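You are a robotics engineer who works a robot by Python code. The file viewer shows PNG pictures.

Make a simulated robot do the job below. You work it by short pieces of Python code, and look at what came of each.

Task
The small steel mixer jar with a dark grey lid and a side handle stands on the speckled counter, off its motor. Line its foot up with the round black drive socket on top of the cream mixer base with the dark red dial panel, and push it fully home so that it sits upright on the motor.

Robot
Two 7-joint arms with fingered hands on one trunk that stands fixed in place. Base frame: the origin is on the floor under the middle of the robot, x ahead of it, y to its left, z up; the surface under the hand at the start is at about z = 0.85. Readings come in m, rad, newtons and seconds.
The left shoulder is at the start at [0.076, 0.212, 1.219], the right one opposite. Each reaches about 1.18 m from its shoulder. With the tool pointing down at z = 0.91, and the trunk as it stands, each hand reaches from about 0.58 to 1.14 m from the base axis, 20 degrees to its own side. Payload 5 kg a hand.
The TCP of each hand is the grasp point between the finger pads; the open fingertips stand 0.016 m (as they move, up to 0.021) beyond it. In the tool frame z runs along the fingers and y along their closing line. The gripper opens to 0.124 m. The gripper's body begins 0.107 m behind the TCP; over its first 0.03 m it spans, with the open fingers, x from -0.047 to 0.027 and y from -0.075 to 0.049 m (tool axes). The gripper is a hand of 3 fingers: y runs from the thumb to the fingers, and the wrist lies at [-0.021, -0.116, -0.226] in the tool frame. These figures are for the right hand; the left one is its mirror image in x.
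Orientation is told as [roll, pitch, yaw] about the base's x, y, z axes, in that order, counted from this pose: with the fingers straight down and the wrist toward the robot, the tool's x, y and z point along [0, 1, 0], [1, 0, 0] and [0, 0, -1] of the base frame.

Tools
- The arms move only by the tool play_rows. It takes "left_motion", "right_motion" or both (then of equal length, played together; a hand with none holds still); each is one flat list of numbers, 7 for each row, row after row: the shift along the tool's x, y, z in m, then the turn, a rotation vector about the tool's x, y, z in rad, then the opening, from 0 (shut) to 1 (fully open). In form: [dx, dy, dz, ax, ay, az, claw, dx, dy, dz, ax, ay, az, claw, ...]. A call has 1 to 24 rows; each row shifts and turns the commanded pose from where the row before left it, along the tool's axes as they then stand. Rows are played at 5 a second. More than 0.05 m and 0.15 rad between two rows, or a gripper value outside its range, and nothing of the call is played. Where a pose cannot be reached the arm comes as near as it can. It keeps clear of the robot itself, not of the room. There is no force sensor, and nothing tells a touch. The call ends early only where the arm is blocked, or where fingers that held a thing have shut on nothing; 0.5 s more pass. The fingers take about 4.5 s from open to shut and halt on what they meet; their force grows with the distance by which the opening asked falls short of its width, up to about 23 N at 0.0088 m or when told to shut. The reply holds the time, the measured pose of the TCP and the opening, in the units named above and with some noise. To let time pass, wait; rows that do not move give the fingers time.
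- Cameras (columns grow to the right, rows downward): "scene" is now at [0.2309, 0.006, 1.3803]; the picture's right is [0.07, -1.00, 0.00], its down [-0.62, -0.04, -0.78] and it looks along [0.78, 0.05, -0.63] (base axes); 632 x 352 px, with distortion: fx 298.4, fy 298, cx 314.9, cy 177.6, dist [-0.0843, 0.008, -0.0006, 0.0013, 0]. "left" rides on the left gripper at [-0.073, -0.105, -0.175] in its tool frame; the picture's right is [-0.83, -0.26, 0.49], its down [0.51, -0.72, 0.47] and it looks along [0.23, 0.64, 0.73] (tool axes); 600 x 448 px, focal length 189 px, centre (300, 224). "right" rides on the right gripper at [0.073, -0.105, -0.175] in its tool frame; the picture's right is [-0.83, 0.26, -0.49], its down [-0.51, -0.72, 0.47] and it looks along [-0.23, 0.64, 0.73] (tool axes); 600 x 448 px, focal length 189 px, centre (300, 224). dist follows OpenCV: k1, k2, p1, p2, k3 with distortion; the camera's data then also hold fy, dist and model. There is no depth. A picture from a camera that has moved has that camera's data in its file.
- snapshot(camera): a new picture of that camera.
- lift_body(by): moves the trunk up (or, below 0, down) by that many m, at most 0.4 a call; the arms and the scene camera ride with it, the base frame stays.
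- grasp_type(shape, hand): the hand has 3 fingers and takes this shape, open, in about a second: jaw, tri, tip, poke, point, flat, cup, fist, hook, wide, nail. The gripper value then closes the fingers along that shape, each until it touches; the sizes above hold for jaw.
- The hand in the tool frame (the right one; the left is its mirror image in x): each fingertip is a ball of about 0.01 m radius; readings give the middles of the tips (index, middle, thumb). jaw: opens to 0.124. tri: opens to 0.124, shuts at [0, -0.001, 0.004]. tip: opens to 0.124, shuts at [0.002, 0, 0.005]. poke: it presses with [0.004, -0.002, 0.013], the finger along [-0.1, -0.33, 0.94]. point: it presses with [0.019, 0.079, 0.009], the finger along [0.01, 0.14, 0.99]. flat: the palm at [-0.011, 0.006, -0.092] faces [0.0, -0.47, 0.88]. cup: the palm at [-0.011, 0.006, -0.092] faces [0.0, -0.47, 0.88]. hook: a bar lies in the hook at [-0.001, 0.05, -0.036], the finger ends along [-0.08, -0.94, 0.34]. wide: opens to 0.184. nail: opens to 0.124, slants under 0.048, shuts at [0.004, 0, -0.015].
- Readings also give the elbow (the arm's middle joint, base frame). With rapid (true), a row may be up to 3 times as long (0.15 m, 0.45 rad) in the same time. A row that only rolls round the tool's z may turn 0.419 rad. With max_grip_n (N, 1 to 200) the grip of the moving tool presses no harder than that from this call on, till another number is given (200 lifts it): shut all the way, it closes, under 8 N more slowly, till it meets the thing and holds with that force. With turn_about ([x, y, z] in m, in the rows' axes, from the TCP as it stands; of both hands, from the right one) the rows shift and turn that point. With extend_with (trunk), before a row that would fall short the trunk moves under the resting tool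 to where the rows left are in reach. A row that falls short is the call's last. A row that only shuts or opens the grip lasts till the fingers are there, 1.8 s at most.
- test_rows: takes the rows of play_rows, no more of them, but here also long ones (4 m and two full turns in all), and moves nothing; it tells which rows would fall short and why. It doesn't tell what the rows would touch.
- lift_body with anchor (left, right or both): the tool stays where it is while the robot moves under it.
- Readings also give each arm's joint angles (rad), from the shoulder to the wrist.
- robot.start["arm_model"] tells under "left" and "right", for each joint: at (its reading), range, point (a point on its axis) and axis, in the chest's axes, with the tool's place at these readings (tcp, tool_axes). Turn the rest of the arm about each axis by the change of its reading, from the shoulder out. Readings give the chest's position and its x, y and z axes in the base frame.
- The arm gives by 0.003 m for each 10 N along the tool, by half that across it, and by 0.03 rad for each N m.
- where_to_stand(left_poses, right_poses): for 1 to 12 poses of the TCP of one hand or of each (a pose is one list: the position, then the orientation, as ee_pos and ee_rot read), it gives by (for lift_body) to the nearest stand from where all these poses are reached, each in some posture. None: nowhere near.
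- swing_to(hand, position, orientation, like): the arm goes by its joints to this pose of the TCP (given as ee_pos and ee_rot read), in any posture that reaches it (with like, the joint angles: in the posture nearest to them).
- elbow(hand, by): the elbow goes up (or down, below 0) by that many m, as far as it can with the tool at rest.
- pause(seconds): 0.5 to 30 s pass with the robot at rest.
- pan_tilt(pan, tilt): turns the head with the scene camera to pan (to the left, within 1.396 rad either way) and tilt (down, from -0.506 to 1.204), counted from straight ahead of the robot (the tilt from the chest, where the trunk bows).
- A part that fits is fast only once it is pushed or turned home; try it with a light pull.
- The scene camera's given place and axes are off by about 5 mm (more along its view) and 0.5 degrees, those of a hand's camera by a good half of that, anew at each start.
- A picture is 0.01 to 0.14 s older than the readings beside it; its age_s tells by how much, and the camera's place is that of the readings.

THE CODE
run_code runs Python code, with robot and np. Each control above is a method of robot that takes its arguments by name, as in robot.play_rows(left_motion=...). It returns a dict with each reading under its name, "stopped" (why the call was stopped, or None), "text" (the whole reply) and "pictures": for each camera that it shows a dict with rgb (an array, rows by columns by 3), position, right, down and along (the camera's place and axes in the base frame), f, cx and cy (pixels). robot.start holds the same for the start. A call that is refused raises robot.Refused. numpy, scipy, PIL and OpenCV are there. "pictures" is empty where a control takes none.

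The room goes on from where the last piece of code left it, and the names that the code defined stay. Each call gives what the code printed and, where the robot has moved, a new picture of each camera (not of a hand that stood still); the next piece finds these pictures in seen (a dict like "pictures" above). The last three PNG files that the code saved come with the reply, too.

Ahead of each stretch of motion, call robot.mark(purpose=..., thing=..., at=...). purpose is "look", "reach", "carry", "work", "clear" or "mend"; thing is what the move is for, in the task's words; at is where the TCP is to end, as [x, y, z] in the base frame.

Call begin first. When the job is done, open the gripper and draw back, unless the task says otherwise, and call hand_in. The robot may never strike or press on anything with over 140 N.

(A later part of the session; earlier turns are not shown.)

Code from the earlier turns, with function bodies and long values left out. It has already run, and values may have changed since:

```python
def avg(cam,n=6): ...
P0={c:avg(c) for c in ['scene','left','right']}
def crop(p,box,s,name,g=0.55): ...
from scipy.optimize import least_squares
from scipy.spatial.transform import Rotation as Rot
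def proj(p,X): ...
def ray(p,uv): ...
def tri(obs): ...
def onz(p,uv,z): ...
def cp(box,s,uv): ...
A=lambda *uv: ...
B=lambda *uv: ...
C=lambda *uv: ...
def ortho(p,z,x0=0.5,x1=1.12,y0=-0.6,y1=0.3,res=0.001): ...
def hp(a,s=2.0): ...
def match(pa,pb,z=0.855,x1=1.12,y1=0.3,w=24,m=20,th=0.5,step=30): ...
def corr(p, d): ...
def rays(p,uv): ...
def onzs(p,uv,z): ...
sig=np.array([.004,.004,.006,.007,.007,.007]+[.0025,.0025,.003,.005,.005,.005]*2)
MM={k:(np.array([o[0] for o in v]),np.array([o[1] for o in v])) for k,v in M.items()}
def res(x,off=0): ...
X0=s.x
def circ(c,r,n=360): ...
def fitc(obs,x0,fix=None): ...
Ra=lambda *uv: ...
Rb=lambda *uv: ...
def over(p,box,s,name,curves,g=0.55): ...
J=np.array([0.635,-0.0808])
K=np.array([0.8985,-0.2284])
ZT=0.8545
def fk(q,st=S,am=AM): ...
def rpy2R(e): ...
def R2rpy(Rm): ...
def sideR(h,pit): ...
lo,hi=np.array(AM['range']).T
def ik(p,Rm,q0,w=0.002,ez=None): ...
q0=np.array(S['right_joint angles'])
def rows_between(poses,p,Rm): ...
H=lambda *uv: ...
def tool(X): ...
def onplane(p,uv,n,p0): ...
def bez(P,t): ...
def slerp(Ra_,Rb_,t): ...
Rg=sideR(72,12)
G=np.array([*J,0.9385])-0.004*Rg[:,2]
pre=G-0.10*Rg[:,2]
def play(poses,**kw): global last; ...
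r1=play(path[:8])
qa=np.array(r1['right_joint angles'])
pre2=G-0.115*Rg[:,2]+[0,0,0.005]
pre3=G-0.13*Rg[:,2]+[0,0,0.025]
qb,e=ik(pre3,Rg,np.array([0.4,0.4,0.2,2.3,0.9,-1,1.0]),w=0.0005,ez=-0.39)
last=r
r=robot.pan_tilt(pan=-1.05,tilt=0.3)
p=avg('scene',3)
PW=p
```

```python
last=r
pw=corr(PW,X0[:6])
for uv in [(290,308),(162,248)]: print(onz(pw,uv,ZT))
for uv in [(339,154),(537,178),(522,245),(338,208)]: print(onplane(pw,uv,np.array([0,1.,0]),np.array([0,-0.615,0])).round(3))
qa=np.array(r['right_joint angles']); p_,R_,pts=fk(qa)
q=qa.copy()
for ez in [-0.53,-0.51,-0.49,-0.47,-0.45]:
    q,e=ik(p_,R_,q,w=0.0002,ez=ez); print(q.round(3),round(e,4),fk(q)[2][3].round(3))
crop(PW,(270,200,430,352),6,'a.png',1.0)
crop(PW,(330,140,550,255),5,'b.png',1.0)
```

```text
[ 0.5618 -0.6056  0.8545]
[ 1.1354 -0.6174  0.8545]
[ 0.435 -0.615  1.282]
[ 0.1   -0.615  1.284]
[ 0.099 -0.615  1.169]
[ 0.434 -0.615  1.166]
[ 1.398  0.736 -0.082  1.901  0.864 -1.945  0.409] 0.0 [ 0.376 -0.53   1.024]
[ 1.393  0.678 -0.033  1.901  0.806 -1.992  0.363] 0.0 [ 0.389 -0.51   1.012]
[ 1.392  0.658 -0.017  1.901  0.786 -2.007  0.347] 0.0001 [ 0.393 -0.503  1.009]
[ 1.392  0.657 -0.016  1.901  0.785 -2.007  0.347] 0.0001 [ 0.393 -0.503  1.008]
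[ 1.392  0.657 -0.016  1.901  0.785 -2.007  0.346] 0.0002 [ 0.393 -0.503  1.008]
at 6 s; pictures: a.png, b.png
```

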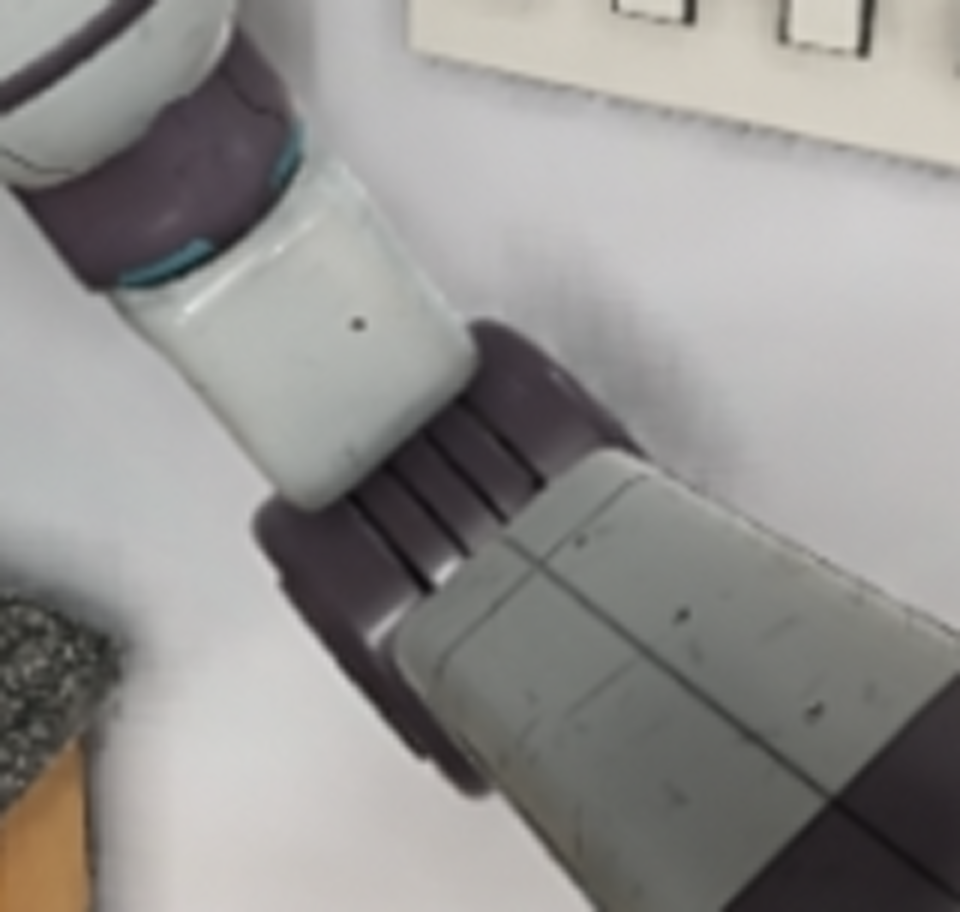

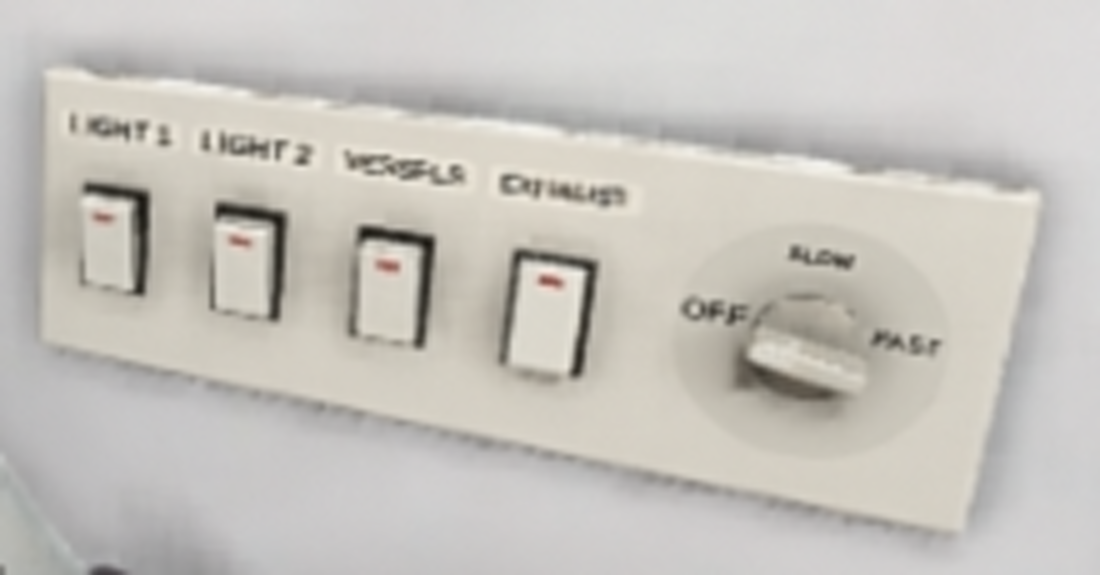

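```python
robot.mark(purpose='mend',thing='right elbow, away from the wall',at=last['right_ee_pos'])
r=robot.elbow(hand='right',by=-0.03); last=r
print(r['text'])
```

```text
time_s: 6.5
left_ee_pos: [0.6426, 0.1856, 1.2738]
left_ee_rot: [0.0, 0.001, 0.0]
left_finger_gap: 0.1238
left_shape: jaw
left_fingertips: [[-0.0097, 0.0709, 0.004], [0.016, 0.0714, 0.0046], [-0.0004, -0.0724, 0.0024]]
left_joint angles: [1.976, 0.777, -0.745, 2.075, 1.215, -2.011, 1.002]
left_elbow: [0.4339, 0.5301, 1.2076]
right_ee_pos: [0.7246, -0.393, 1.174]
right_ee_rot: [0.098, -0.036, -0.039]
right_finger_gap: 0.1834
right_shape: wide
right_fingertips: [[0.0086, 0.1009, -0.0189], [-0.0159, 0.101, -0.0177], [0.0006, -0.1033, -0.0197]]
right_joint angles: [1.393, 0.677, -0.031, 1.901, 0.808, -1.991, 0.365]
right_elbow: [0.3885, -0.5095, 1.0089]
trunk travel left (down, up): [-0.414, 0.15]
chest position: [0.0588, 0.0, 1.227]
chest axes: [[0.8763, -0.0004, -0.4818], [0.0002, 1.0, -0.0003], [0.4818, 0.0002, 0.8763]]
head pan, tilt: [-1.051, 0.302]
at 7 s; pictures: scene
```

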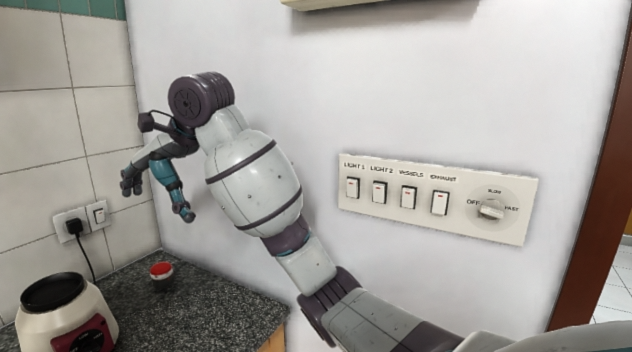

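```python
qa=np.array(last['right_joint angles'])
qb,e=ik(pre3,Rg,np.array([0.4,0.4,0.2,2.3,0.9,-1,1.0]),w=0.0005,ez=-0.37); print(qb.round(3),e)
for t in np.linspace(0,1,6):
    p,Rm,pts=fk(qa*(1-t)+qb*t)
    print('  ',p.round(3),'elb',pts[3].round(3),'fa',pts[4].round(2),'fi',(p+Rm[:,1]*.11-.02*Rm[:,2]).round(2))
robot.mark(purpose='reach',thing='small steel mixer jar',at=G.round(4).tolist())
r=robot.swing_to(hand='right',position=pre3.tolist(),orientation=R2rpy(Rg).tolist(),like=qb.tolist())
print(r['text']); last=r
```

```text
[ 0.368  0.316  0.31   2.329  1.155 -1.007  0.899] 5.458046014915151e-07
   [ 0.725 -0.393  1.177] elb [ 0.389 -0.51   1.012] fa [ 0.48 -0.5   1.13] fi [ 0.83 -0.4   1.2 ]
   [ 0.73  -0.325  1.106] elb [ 0.352 -0.484  0.938] fa [ 0.45 -0.47  1.05] fi [ 0.84 -0.33  1.14]
   [ 0.713 -0.268  1.052] elb [ 0.297 -0.457  0.872] fa [ 0.4  -0.45  0.97] fi [ 0.82 -0.28  1.08]
   [ 0.681 -0.226  1.016] elb [ 0.226 -0.429  0.819] fa [ 0.34 -0.43  0.91] fi [ 0.79 -0.25  1.04]
   [ 0.641 -0.205  0.997] elb [ 0.142 -0.4    0.783] fa [ 0.27 -0.41  0.86] fi [ 0.74 -0.24  1.02]
   [ 0.594 -0.205  0.991] elb [ 0.049 -0.37   0.767] fa [ 0.18 -0.38  0.83] fi [ 0.69 -0.26  1.  ]
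time_s: 8.8
left_ee_pos: [0.641, 0.185, 1.274]
left_ee_rot: [0.0, -0.001, 0.0]
left_finger_gap: 0.1238
left_shape: jaw
left_fingertips: [[-0.0097, 0.0709, 0.004], [0.016, 0.0714, 0.0046], [-0.0004, -0.0724, 0.0024]]
left_joint angles: [1.974, 0.777, -0.745, 2.077, 1.215, -2.011, 1.002]
left_elbow: [0.4353, 0.5295, 1.2099]
right_ee_pos: [0.7534, -0.3678, 1.0927]
right_ee_rot: [0.375, -0.215, -0.271]
right_finger_gap: 0.1834
right_shape: wide
right_fingertips: [[0.0086, 0.1009, -0.0189], [-0.0159, 0.101, -0.0177], [0.0006, -0.1033, -0.0197]]
right_joint angles: [1.066, 0.789, -0.028, 2.035, 0.792, -1.506, 0.742]
right_elbow: [0.2885, -0.5509, 0.953]
trunk travel left (down, up): [-0.415, 0.149]
chest position: [0.0582, -0.0007, 1.229]
chest axes: [[0.8772, -0.0001, -0.4801], [0.0001, 1.0, -0.0001], [0.4801, 0.0001, 0.8772]]
head pan, tilt: [-1.051, 0.302]
stopped (right hand): the arm was blocked; the commanded pose is now the measured one
at 9 s; pictures: scene, right
```

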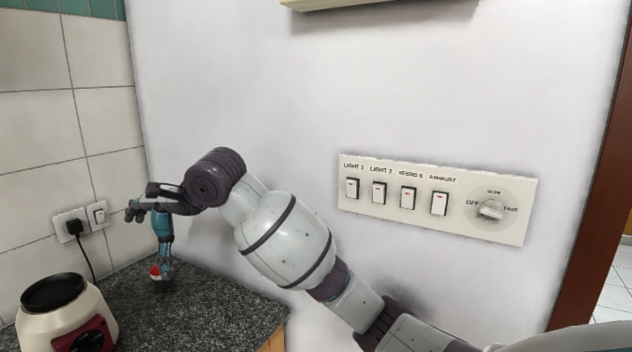

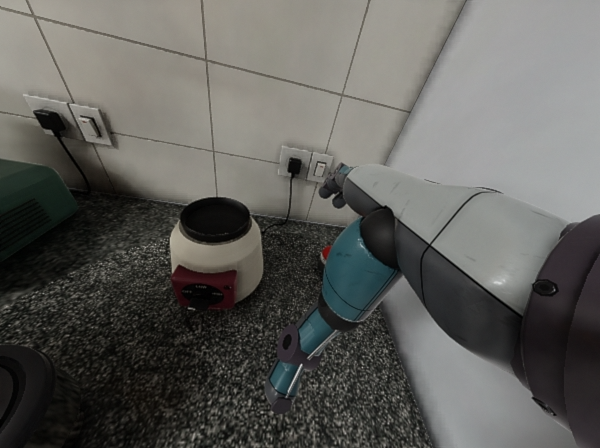

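```python
qa=np.array(last['right_joint angles']); p_,R_,pts=fk(qa); print(pts.round(3))
q=qa.copy()
for ez in [-0.5,-0.45,-0.4,-0.35,-0.3]:
    q,e=ik(p_,R_,q,w=0.0002,ez=ez); print(q.round(3),round(e,4),fk(q)[2][3].round(3))
q=qb.copy(); mid=(lo+hi)/2
for ez in [-0.3,-0.4,-0.5,-0.55,-0.6,-0.63,-0.66,-0.68]:
    q,e=ik(pre3,Rg,q,w=0.0002,ez=ez); print(q.round(2),round(e,4),fk(q)[2][3].round(3),round(np.sum((q-mid)**2),2),round(np.sum(((q-mid)/(hi-lo))**2),3),round(np.sum((q-q0)**2),2))
```

```text
[[ 0.076 -0.127  1.219]
 [ 0.076 -0.211  1.219]
 [ 0.13  -0.313  1.133]
 [ 0.287 -0.55   0.953]
 [ 0.397 -0.525  1.045]
 [ 0.576 -0.424  1.264]
 [ 0.619 -0.419  1.231]]
[ 1.07   0.643  0.071  2.035  0.709 -1.613  0.628] 0.0 [ 0.311 -0.5    0.917]
[ 1.088  0.512  0.155  2.035  0.622 -1.701  0.515] 0.0 [ 0.335 -0.45   0.893]
[ 1.115  0.389  0.231  2.035  0.53  -1.774  0.401] 0.0 [ 0.357 -0.4    0.88 ]
[ 1.148  0.272  0.304  2.035  0.432 -1.834  0.283] 0.0 [ 0.379 -0.35   0.874]
[ 1.19   0.159  0.38   2.035  0.327 -1.882  0.158] 0.0 [ 0.4   -0.3    0.877]
[ 0.43  0.16  0.38  2.33  1.13 -1.17  0.82] 0.0 [ 0.074 -0.3    0.747] 5.66 0.44 3.05
[ 0.35  0.39  0.28  2.33  1.16 -0.94  0.94] 0.0 [ 0.042 -0.4    0.779] 5.09 0.378 3.5
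[ 0.28  0.64  0.18  2.33  1.15 -0.68  1.09] 0.0 [ 0.026 -0.5    0.839] 4.71 0.331 4.27
[ 0.25  0.78  0.12  2.33  1.11 -0.54  1.2 ] 0.0 [ 0.027 -0.55   0.883] 4.62 0.314 4.85
[ 0.23  0.95  0.05  2.33  0.99 -0.39  1.4 ] 0.0 [ 0.036 -0.6    0.941] 4.69 0.304 5.73
[ 0.23  1.07 -0.02  2.33  0.8  -0.29  1.65] 0.0 [ 0.048 -0.63   0.987] 5.03 0.309 6.71
[ 0.25  1.22 -0.12  2.33  0.26 -0.2   2.27] 0.0 [ 0.069 -0.659  1.049] 6.81 0.356 9.42
[ 0.36  1.36 -0.29  2.33 -0.41 -0.21  3.  ] 0.0 [ 0.094 -0.676  1.104] 10.81 0.469 13.96
at 9 s; pictures: none, as the robot has not moved
```

```python
robot.mark(purpose='mend',thing='right elbow, away from the wall',at=last['right_ee_pos'])
r=robot.elbow(hand='right',by=-0.08); last=r
print(r['stopped'],r['right_elbow'],r['right_joint angles'],r['right_ee_pos'],r['right_ee_rot'])
cmd=[np.array(r['right_ee_pos']),rpy2R(r['right_ee_rot'])]
pa,Ra0=cmd[0].copy(),cmd[1].copy()
ctrl=[pa,pa+[-0.07,0.04,-0.04],pre-0.06*Rg[:,2]+[0.02,0,0.01],pre]
n=9
path=[(bez(ctrl,(i+1)/n),slerp(Ra0,Rg,(i+1)/n),1.0) for i in range(n)]
a=np.array(rows_between(path,*cmd)).reshape(-1,7)
print(np.linalg.norm(a[:,:3],axis=1).round(3),np.linalg.norm(a[:,3:6],axis=1).max())
for p,Rm,_ in path: print(p.round(3),'th',(p-Rm[:,1]*.105-.02*Rm[:,2]).round(2),'fi',(p+Rm[:,1]*.11-.02*Rm[:,2]).round(2))
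if r['stopped'] is None and r['right_elbow'][1]>-0.42:
    robot.mark(purpose='reach',thing='small steel mixer jar',at=G.round(4).tolist())
    r1=play(path[:3])
```

```text
None [0.3685, -0.3771, 0.8756] [1.129, 0.332, 0.267, 2.035, 0.485, -1.805, 0.344] [0.7532, -0.368, 1.0927] [0.377, -0.213, -0.27]
[0.031 0.034 0.035 0.035 0.035 0.033 0.03  0.026 0.022] 0.11128475255522986
[ 0.73  -0.353  1.078] th [ 0.62 -0.33  1.08] fi [ 0.83 -0.39  1.12]
[ 0.706 -0.334  1.062] th [ 0.6  -0.31  1.06] fi [ 0.8  -0.38  1.1 ]
[ 0.684 -0.313  1.046] th [ 0.58 -0.29  1.05] fi [ 0.78 -0.36  1.08]
[ 0.663 -0.29   1.028] th [ 0.56 -0.27  1.03] fi [ 0.76 -0.34  1.06]
[ 0.644 -0.267  1.011] th [ 0.54 -0.25  1.01] fi [ 0.74 -0.32  1.03]
[ 0.628 -0.243  0.996] th [ 0.52 -0.23  1.  ] fi [ 0.73 -0.29  1.01]
[ 0.615 -0.219  0.981] th [ 0.51 -0.2   0.98] fi [ 0.71 -0.27  0.99]
[ 0.607 -0.197  0.969] th [ 0.5  -0.18  0.97] fi [ 0.71 -0.25  0.98]
[ 0.604 -0.178  0.96 ] th [ 0.5  -0.16  0.96] fi [ 0.7  -0.23  0.96]
t 11.7 stopped None pos [0.6823, -0.3118, 1.0455] err mm [-1.4  1.4 -0. ] rot err [-0.002  0.002 -0.006] gap 0.1834
  elbow [0.2885, -0.3318, 0.8058] q [0.908, 0.223, 0.408, 2.211, 0.691, -1.742, 0.531] tips [[0.0086, 0.1009, -0.0189], [-0.0159, 0.101, -0.0177], [0.0006, -0.1033, -0.0197]] chest [0.0578, -0.0009, 1.2291]
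at 12 s; pictures: scene, right
```

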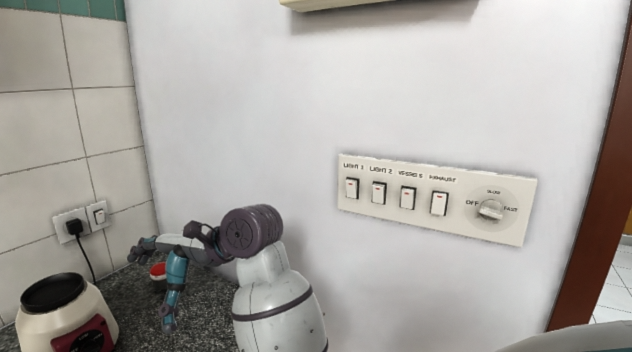

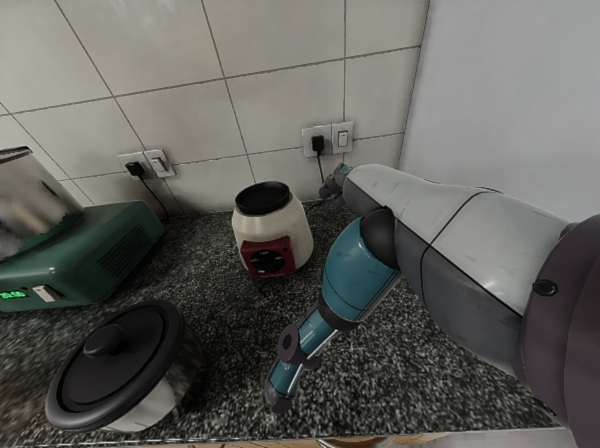

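```python
PR1=avg('right',4); ST1=robot.snapshot(camera='right')
q=np.array([1.129,0.332,0.267,2.035,0.485,-1.805,0.344])
for i,(p,Rm,_) in enumerate(path):
    q,e=ik(p,Rm,q); print(i,q.round(2),fk(q)[2][3].round(3))
robot.pan_tilt(pan=-0.26,tilt=0.62)
r2=play(path[3:])
PR2=avg('right',4); PS2=avg('scene',4); PL2=avg('left',4)
crop(PR2,(60,120,400,448),3,'a.png',0.6)
```

```text
0 [ 1.07  0.28  0.34  2.09  0.54 -1.81  0.38] [ 0.352 -0.354  0.853]
1 [ 1.01  0.21  0.4   2.15  0.59 -1.81  0.42] [ 0.332 -0.326  0.83 ]
2 [ 0.95  0.14  0.46  2.21  0.64 -1.8   0.45] [ 0.309 -0.294  0.808]
3 [ 0.89  0.06  0.51  2.25  0.69 -1.78  0.47] [ 0.284 -0.258  0.789]
4 [ 0.82 -0.02  0.55  2.29  0.74 -1.75  0.48] [ 0.257 -0.219  0.775]
5 [ 0.76 -0.11  0.58  2.31  0.79 -1.71  0.49] [ 0.229 -0.179  0.765]
6 [ 0.71 -0.19  0.6   2.32  0.84 -1.67  0.49] [ 0.203 -0.139  0.762]
7 [ 0.67 -0.27  0.62  2.32  0.9  -1.62  0.48] [ 0.181 -0.102  0.764]
8 [ 0.63 -0.34  0.63  2.3   0.95 -1.58  0.46] [ 0.165 -0.069  0.769]
t 14.8 stopped None pos [0.6029, -0.1769, 0.9609] err mm [-0.7  0.6  0.8] rot err [-0.002  0.005 -0.006] gap 0.1834
  elbow [0.0511, -0.3187, 0.7534] q [0.367, 0.204, 0.265, 2.304, 1.079, -1.021, 0.827] tips [[0.0086, 0.1009, -0.0189], [-0.0158, 0.1023, -0.0187], [0.0006, -0.1033, -0.0197]] chest [0.0579, 0.0001, 1.2297]
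at 15 s; pictures: scene, right, a.png
```

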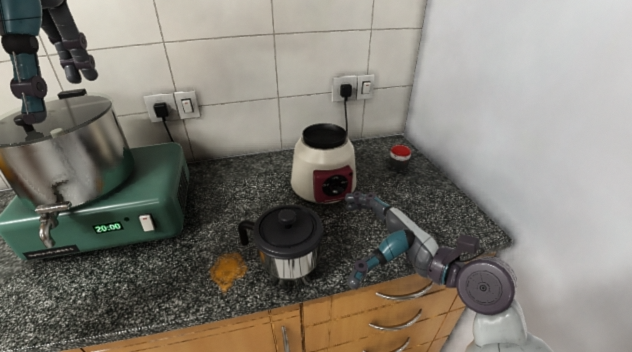

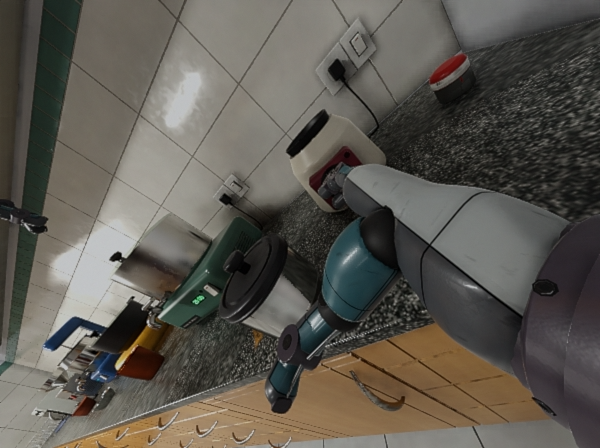

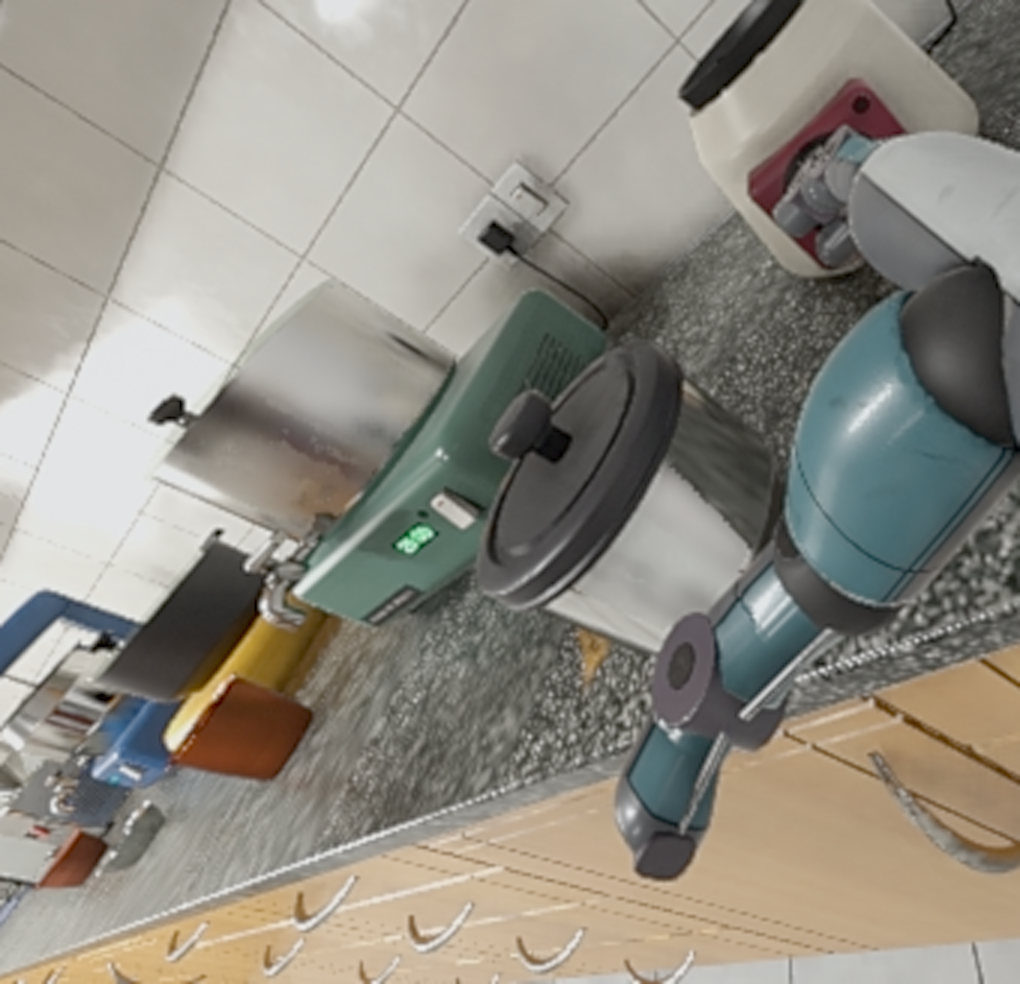

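```python
r1c,r2c,s2c=corr(PR1,X0[12:18]),corr(PR2,X0[12:18]),corr(PS2,X0[:6])
jar=lambda c,dz=0:[circ([*c,.9035+dz],.0608),circ([*c,ZT+dz],.05),circ([*c,.969+dz],.065),circ([*c,.9843+dz],.0545),circ([*c,.9824+dz],.0484),circ([*c,1.014+dz],.015)]
over(r2c,(200,220,340,350),7,'a.png',jar(J))
over(r1c,(35,285,220,440),6,'b.png',jar(J))
over(r1c,(220,170,325,290),8,'c.png',[circ([*K,1.031],.055),circ([*K,1.0135],.0545)])
def jac(q):
    p,Rm,_=fk(q);Jm=np.zeros((6,7))
    for i in range(7):
        d=q.copy();d[i]+=1e-5;a,b,_=fk(d);Jm[:3,i]=(a-p)/1e-5;Jm[3:,i]=Rot.from_matrix(b@Rm.T).as_rotvec()/1e-5
    return Jm
def sim(q,poses,k,pw=2):
    q=np.array(q,float);out=[]
    for p,Rm,_ in poses:
        for it in range(4):
            a,b,_=fk(q);Jm=jac(q);Ji=np.linalg.pinv(Jm)
            q=q+Ji@np.r_[p-a,Rot.from_matrix(Rm@b.T).as_rotvec()]
            if it<2: q=q+0.5*k*(np.eye(7)-Ji@Jm)@((mid-q)*(4/(hi-lo))**pw)
        out.append(q.copy())
    return out
qA=[1.129,0.332,0.267,2.035,0.485,-1.805,0.344];qB=r1['right_joint angles'];qC=r2['right_joint angles']
print('obs',qB[1],qC[1])
for pw in [0,1,2]:
    for k in [0,0.03,0.06,0.1,0.15,0.2]:
        print(pw,k,sim(qA,path[:3],k,pw)[-1][1].round(3),sim(qB,path[3:],k,pw)[-1][1].round(3))
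```

```text
obs 0.223 0.204
0 0 0.144 -0.256
0 0.03 0.18 -0.156
0 0.06 0.215 -0.057
0 0.1 0.262 0.068
0 0.15 0.32 0.208
0 0.2 0.377 0.327
1 0 0.144 -0.256
1 0.03 0.193 -0.123
1 0.06 0.243 0.008
1 0.1 0.31 0.171
1 0.15 0.392 0.345
1 0.2 0.472 0.482
2 0 0.144 -0.256
2 0.03 0.208 -0.087
2 0.06 0.273 0.079
2 0.1 0.359 0.277
2 0.15 0.465 0.473
2 0.2 0.566 0.613
at 15 s; pictures: a.png, b.png, c.png
```

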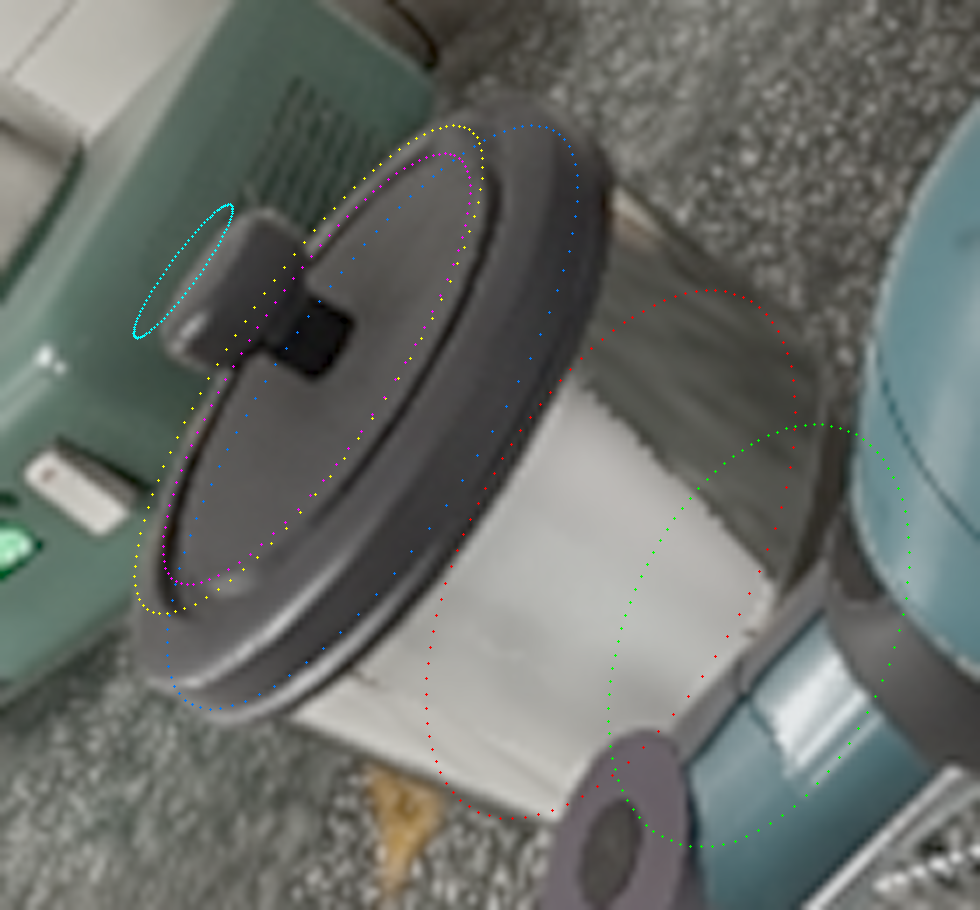

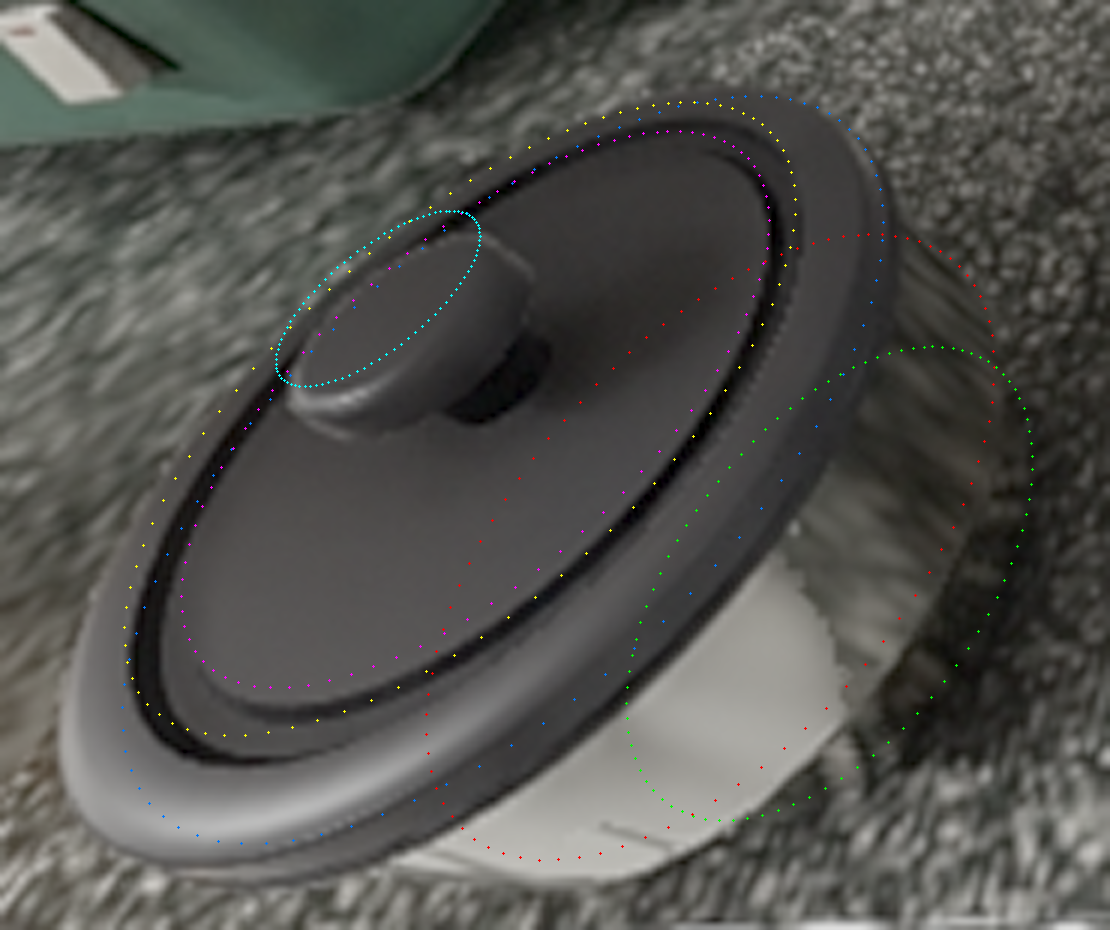

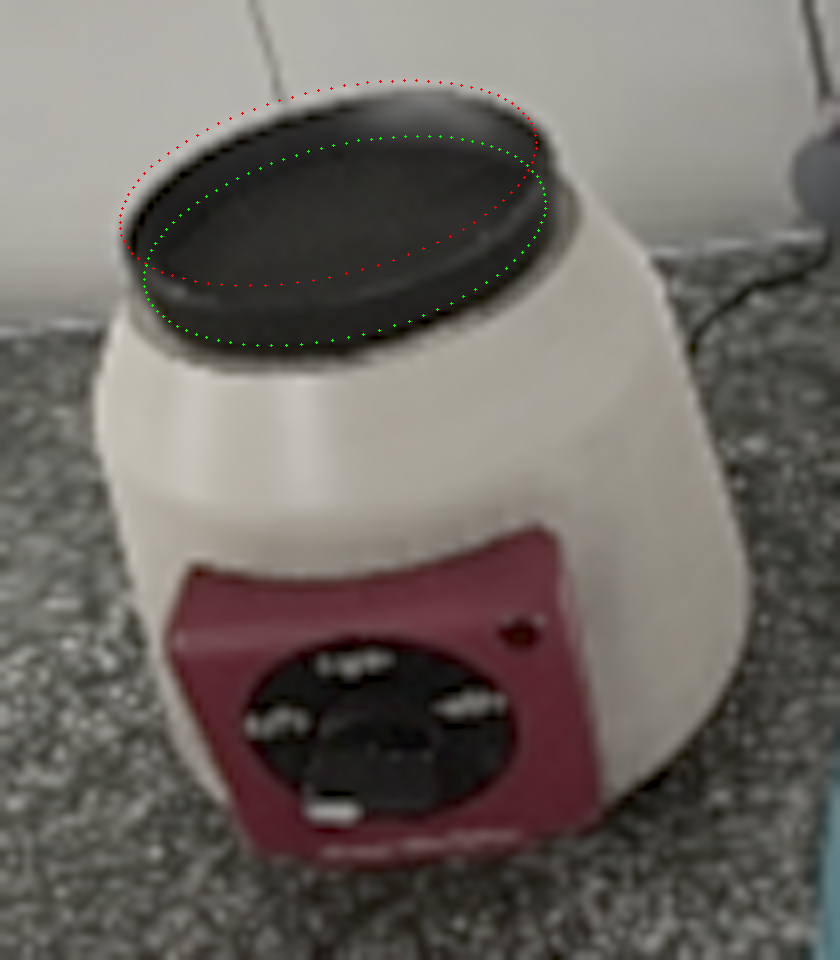

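```python
V={'s0':(P0['scene'],0),'l0':(P0['left'],1),'r0':(P0['right'],2),'r1':(PR1,2),'r2':(PR2,2),'s2':(PS2,0),'l2':(PL2,1)}
MM2={('s0','l0'):MM['scene','left'],('s0','r0'):MM['scene','right'],('l0','r0'):MM['left','right']}
for a,b in [('r1','r0'),('r1','s0'),('s2','l0'),('s2','r0'),('r2','r0'),('l2','r0')]:
    m=match(V[a][0],V[b][0],z=0.851,th=0.6); print(a,b,len(m))
    if len(m)>5: MM2[a,b]=(np.array([o[0] for o in m]),np.array([o[1] for o in m]))
vk=list(V)
def cams(x): return {k:corr(corr(V[k][0],x[6*V[k][1]:6*V[k][1]+6]),x[19+6*i:25+6*i]) for i,k in enumerate(vk)}
sv=np.tile([.0006]*3+[.0015]*3,len(vk))
def res2(x):
    c=cams(x);z=x[18];r=[x[:18]/sig,x[19:]/sv]
    for (a,b),(ua,ub) in MM2.items():
        e=(proj(c[b],onzs(c[a],ua,z))-ub).ravel()/0.3
        r.append(np.sign(e)*np.sqrt(np.log1p(e*e)))
    return np.concatenate(r)
s=least_squares(res2,np.r_[X0,np.zeros(len(sv))],x_scale=0.003);X1=s.x
print(s.cost,(X1[:18]*1000).round(1).reshape(3,6),X1[18]);print((X1[19:]*1000).round(1).reshape(-1,6))
cv=cams(X1); sc,L,R=cv['s0'],cv['l0'],cv['r0']
D=lambda *uv:cp((35,285),6,uv); E=lambda *uv:cp((200,220),7,uv); F=lambda *uv:cp((220,170),8,uv)
print('socket top',fitc([(sc,[B(*u) for u in [(311,175),(345,133),(400,113),(470,108),(560,119),(650,153),(705,195),(733,245)]]),
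 (L,[C(*u) for u in [(151,200),(170,148),(215,104),(290,70),(380,58),(460,67),(505,92),(519,125)]]),
 (R,[Ra(*u) for u in [(283,245),(310,192),(375,152),(460,140),(560,160),(650,212),(705,275),(729,345)]]),
 (cv['r1'],[F(*u) for u in [(124,235),(160,180),(240,128),(340,96),(430,88),(500,103),(538,138)]])],[.89,-.227,1.03,.055]))
print('socket bottom',fitc([(sc,[B(*u) for u in [(325,275),(380,316),(460,347),(550,359),(640,347),(695,320)]]),
 (L,[C(*u) for u in [(170,260),(215,283),(280,290),(370,275),(440,243),(490,198)]]),
 (R,[Ra(*u) for u in [(290,345),(340,420),(420,475),(530,500),(630,485),(700,430)]]),
 (cv['r1'],[F(*u) for u in [(160,320),(220,352),(300,356),(400,336),(490,292),(543,238)]])],[.89,-.227,1.02,.055]))
print('groove outer',fitc([(sc,[A(*u) for u in [(322,290),(345,220),(420,160),(520,137),(650,150)]]),
 (L,[C(*u) for u in [(280,890),(300,820),(370,768),(470,748),(580,760),(690,810),(760,885),(772,960),(730,1030),(630,1072),(330,990)]]),
 (cv['r1'],[D(*u) for u in [(200,750),(147,690),(160,570),(230,445),(520,185),(620,137),(700,124),(765,145)]]),
 (cv['r2'],[E(*u) for u in [(172,580),(182,490),(225,390)]])],[.63,-.08,.99,.05]))
print('lid bottom',fitc([(sc,[A(*u) for u in [(400,552),(500,592),(610,606),(700,598),(750,585)]]),
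 (cv['r1'],[D(*u) for u in [(300,880),(420,847),(540,775),(660,680),(770,555),(840,440),(885,320)]]),
 (cv['r2'],[E(*u) for u in [(290,708),(390,630),(490,515),(570,380),(605,260)]])],[.63,-.08,.97,.065]))
print('body bottom',fitc([(sc,[A(*u) for u in [(395,735),(450,768),(550,787),(650,780),(720,752)]]),
 (L,[C(*u) for u in [(350,1110),(440,1148),(520,1158),(590,1148)]]),
 (cv['r1'],[D(*u) for u in [(560,884),(660,860),(760,800),(845,720),(930,615),(985,490)]]),
 (cv['r2'],[E(*u) for u in [(775,585),(810,490),(820,410)]])],[.63,-.08,.9,.06]))
print('knob',tri([(sc,A(597,207)),(L,C(531,864)),(cv['r1'],D(388,320)),(cv['r2'],E(210,283))]))
```

```text
r1 r0 170
r1 s0 136
s2 l0 183
s2 r0 162
r2 r0 112
l2 r0 140
189.09314740486352 [[ 3.2  2.7  4.7 -4.2  0.5  3.4]
 [-1.5  2.6  5.5  1.9  2.5  7.1]
 [-0.5  3.7  4.8 -1.5 -5.4 -0.9]] 0.848126631524963
[[-0.1  0.1  0.1  0.2 -0.2  0.2]
 [-0.4  0.9  0.2 -0.6  0.5  0.5]
 [-0.   0.9 -0.6  0.4 -0.3  0.2]
 [ 0.1 -1.1  0.5  1.  -0.1  1. ]
 [-0.1  0.4  0.3 -1.5  0.  -1.3]
 [ 0.2 -0.1 -0.  -0.4  0.2  0. ]
 [ 0.3 -0.7 -0.   0.7 -0.3  0.1]]
socket top (array([ 0.899 , -0.2293,  1.0253,  0.0555]), np.float64(1.07))
socket bottom (array([ 0.8995, -0.229 ,  1.0083,  0.0546]), np.float64(0.75))
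groove outer (array([ 0.6358, -0.0812,  0.9777,  0.0545]), np.float64(0.96))
lid bottom (array([ 0.6348, -0.082 ,  0.9613,  0.0647]), np.float64(0.74))
body bottom (array([ 0.6349, -0.0809,  0.8993,  0.0617]), np.float64(0.8))
knob (array([ 0.6352, -0.0804,  1.0074]), [array([-0. ,  0.1]), array([-0.2,  0.3]), array([0.1, 0.5]), array([-0.2, -0.8])])
at 15 s; pictures: none, as the robot has not moved
```

```python
J=np.array([0.6352,-0.0812]);K=np.array([0.8992,-0.2291]);ZT=0.849
G=np.array([*J,0.930])-0.003*Rg[:,2]
robot.mark(purpose='reach',thing='small steel mixer jar',at=G.round(4).tolist())
p0=cmd[0].copy()
ctrl=[p0,G-0.05*Rg[:,2],G]
r3=play([(bez(ctrl,t),Rg,g) for t,g in [(0.28,0.98),(0.58,0.95),(0.84,0.92),(1,0.89)]])
PR3=avg('right',3); PS3=avg('scene',3); PL3=avg('left',3)
crop(PR3,(150,130,450,448),3,'a.png',0.6); crop(PS3,(220,170,420,320),5,'b.png',0.6); crop(PL3,(400,170,600,340),5,'c.png',0.6)
```

```text
t 16.1 stopped None pos [0.6338, -0.0833, 0.9312] err mm [-0.5  0.7  0.6] rot err [-0.002  0.009 -0.007] gap 0.1692
  elbow [0.0636, -0.3261, 0.754] q [0.401, 0.243, -0.016, 2.253, 0.833, -0.827, 0.981] tips [[0.0083, 0.0915, -0.0109], [-0.0158, 0.0937, -0.0111], [0.0, -0.0919, -0.0098]] chest [0.0577, 0.0002, 1.2285]
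at 16 s; pictures: scene, right, a.png, b.png, c.png
```

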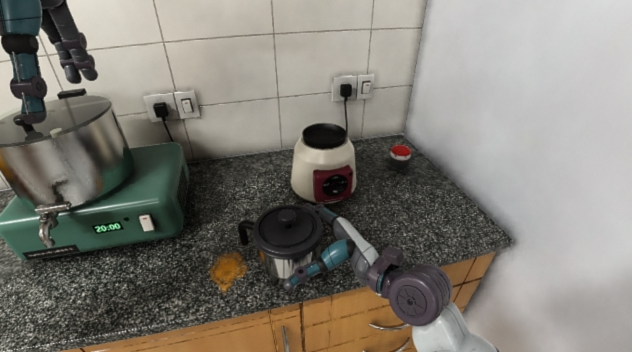

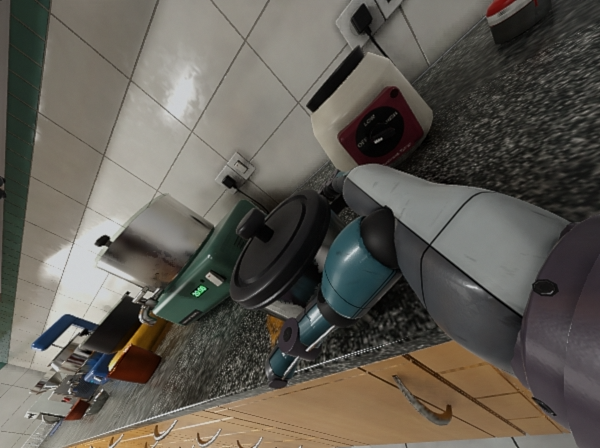

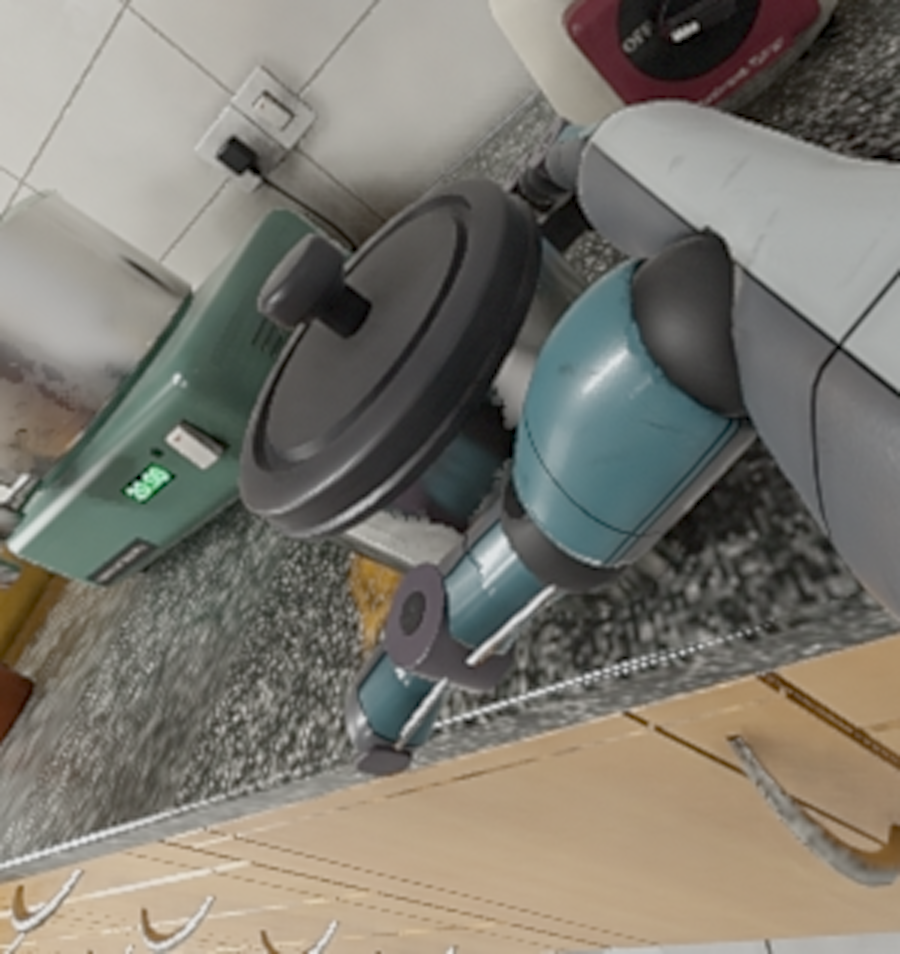

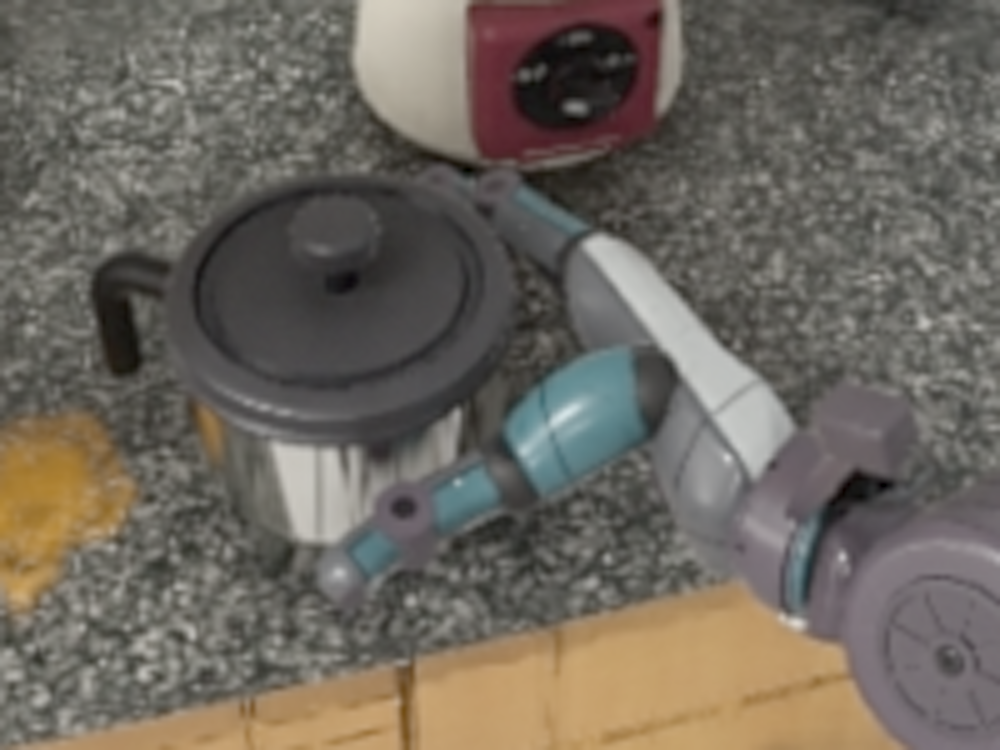

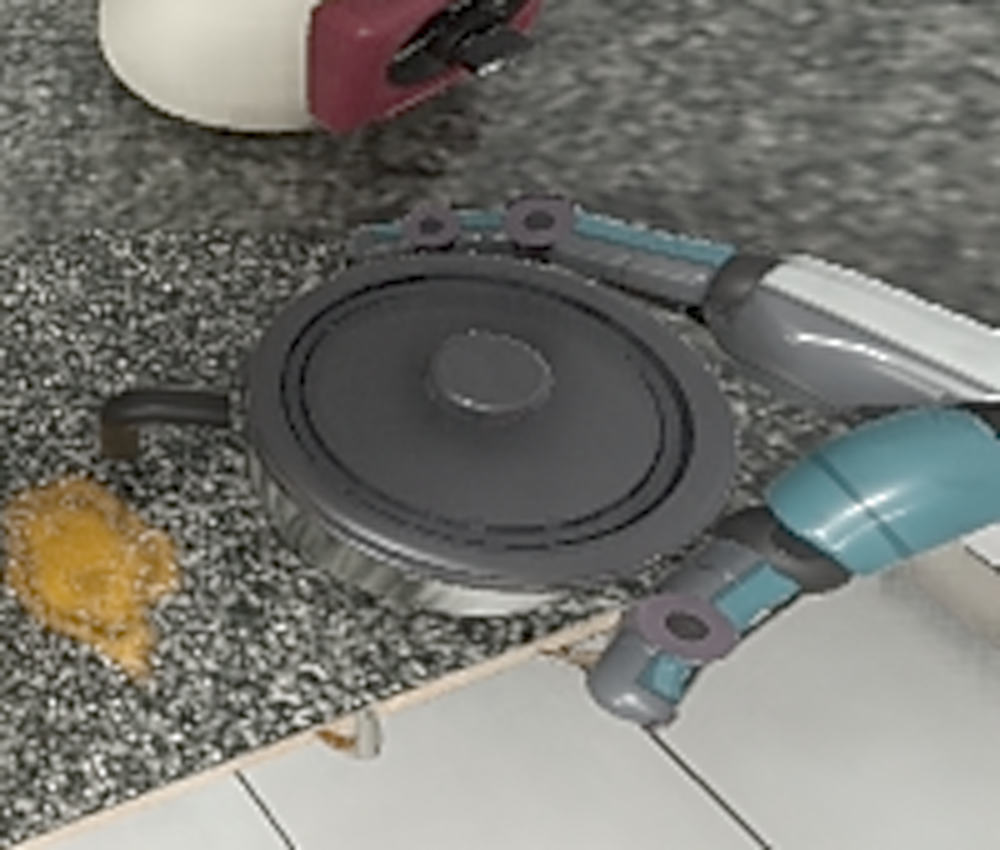

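```python
r4=play([(G,Rg,0.0)])
PR4=avg('right',3); PS4=avg('scene',3); PL4=avg('left',3)
print(robot.snapshot(camera='right')['text'])
crop(PR4,(150,130,450,448),3,'a.png',0.6); crop(PS4,(220,170,420,320),5,'b.png',0.6); crop(PL4,(400,170,600,340),5,'c.png',0.6)
```

```text
t 19.2 stopped None pos [0.6339, -0.0839, 0.9318] err mm [-0.4  0.1  1.2] rot err [-0.002  0.006 -0.01 ] gap 0.1205
  elbow [0.0636, -0.3261, 0.754] q [0.401, 0.241, -0.014, 2.253, 0.833, -0.826, 0.979] tips [[0.0089, 0.0721, 0.0024], [-0.0162, 0.0702, 0.0051], [0.0001, -0.0683, 0.0034]] chest [0.0577, 0.0002, 1.2285]
taken
at 19 s; pictures: scene, right, a.png, b.png, c.png
```

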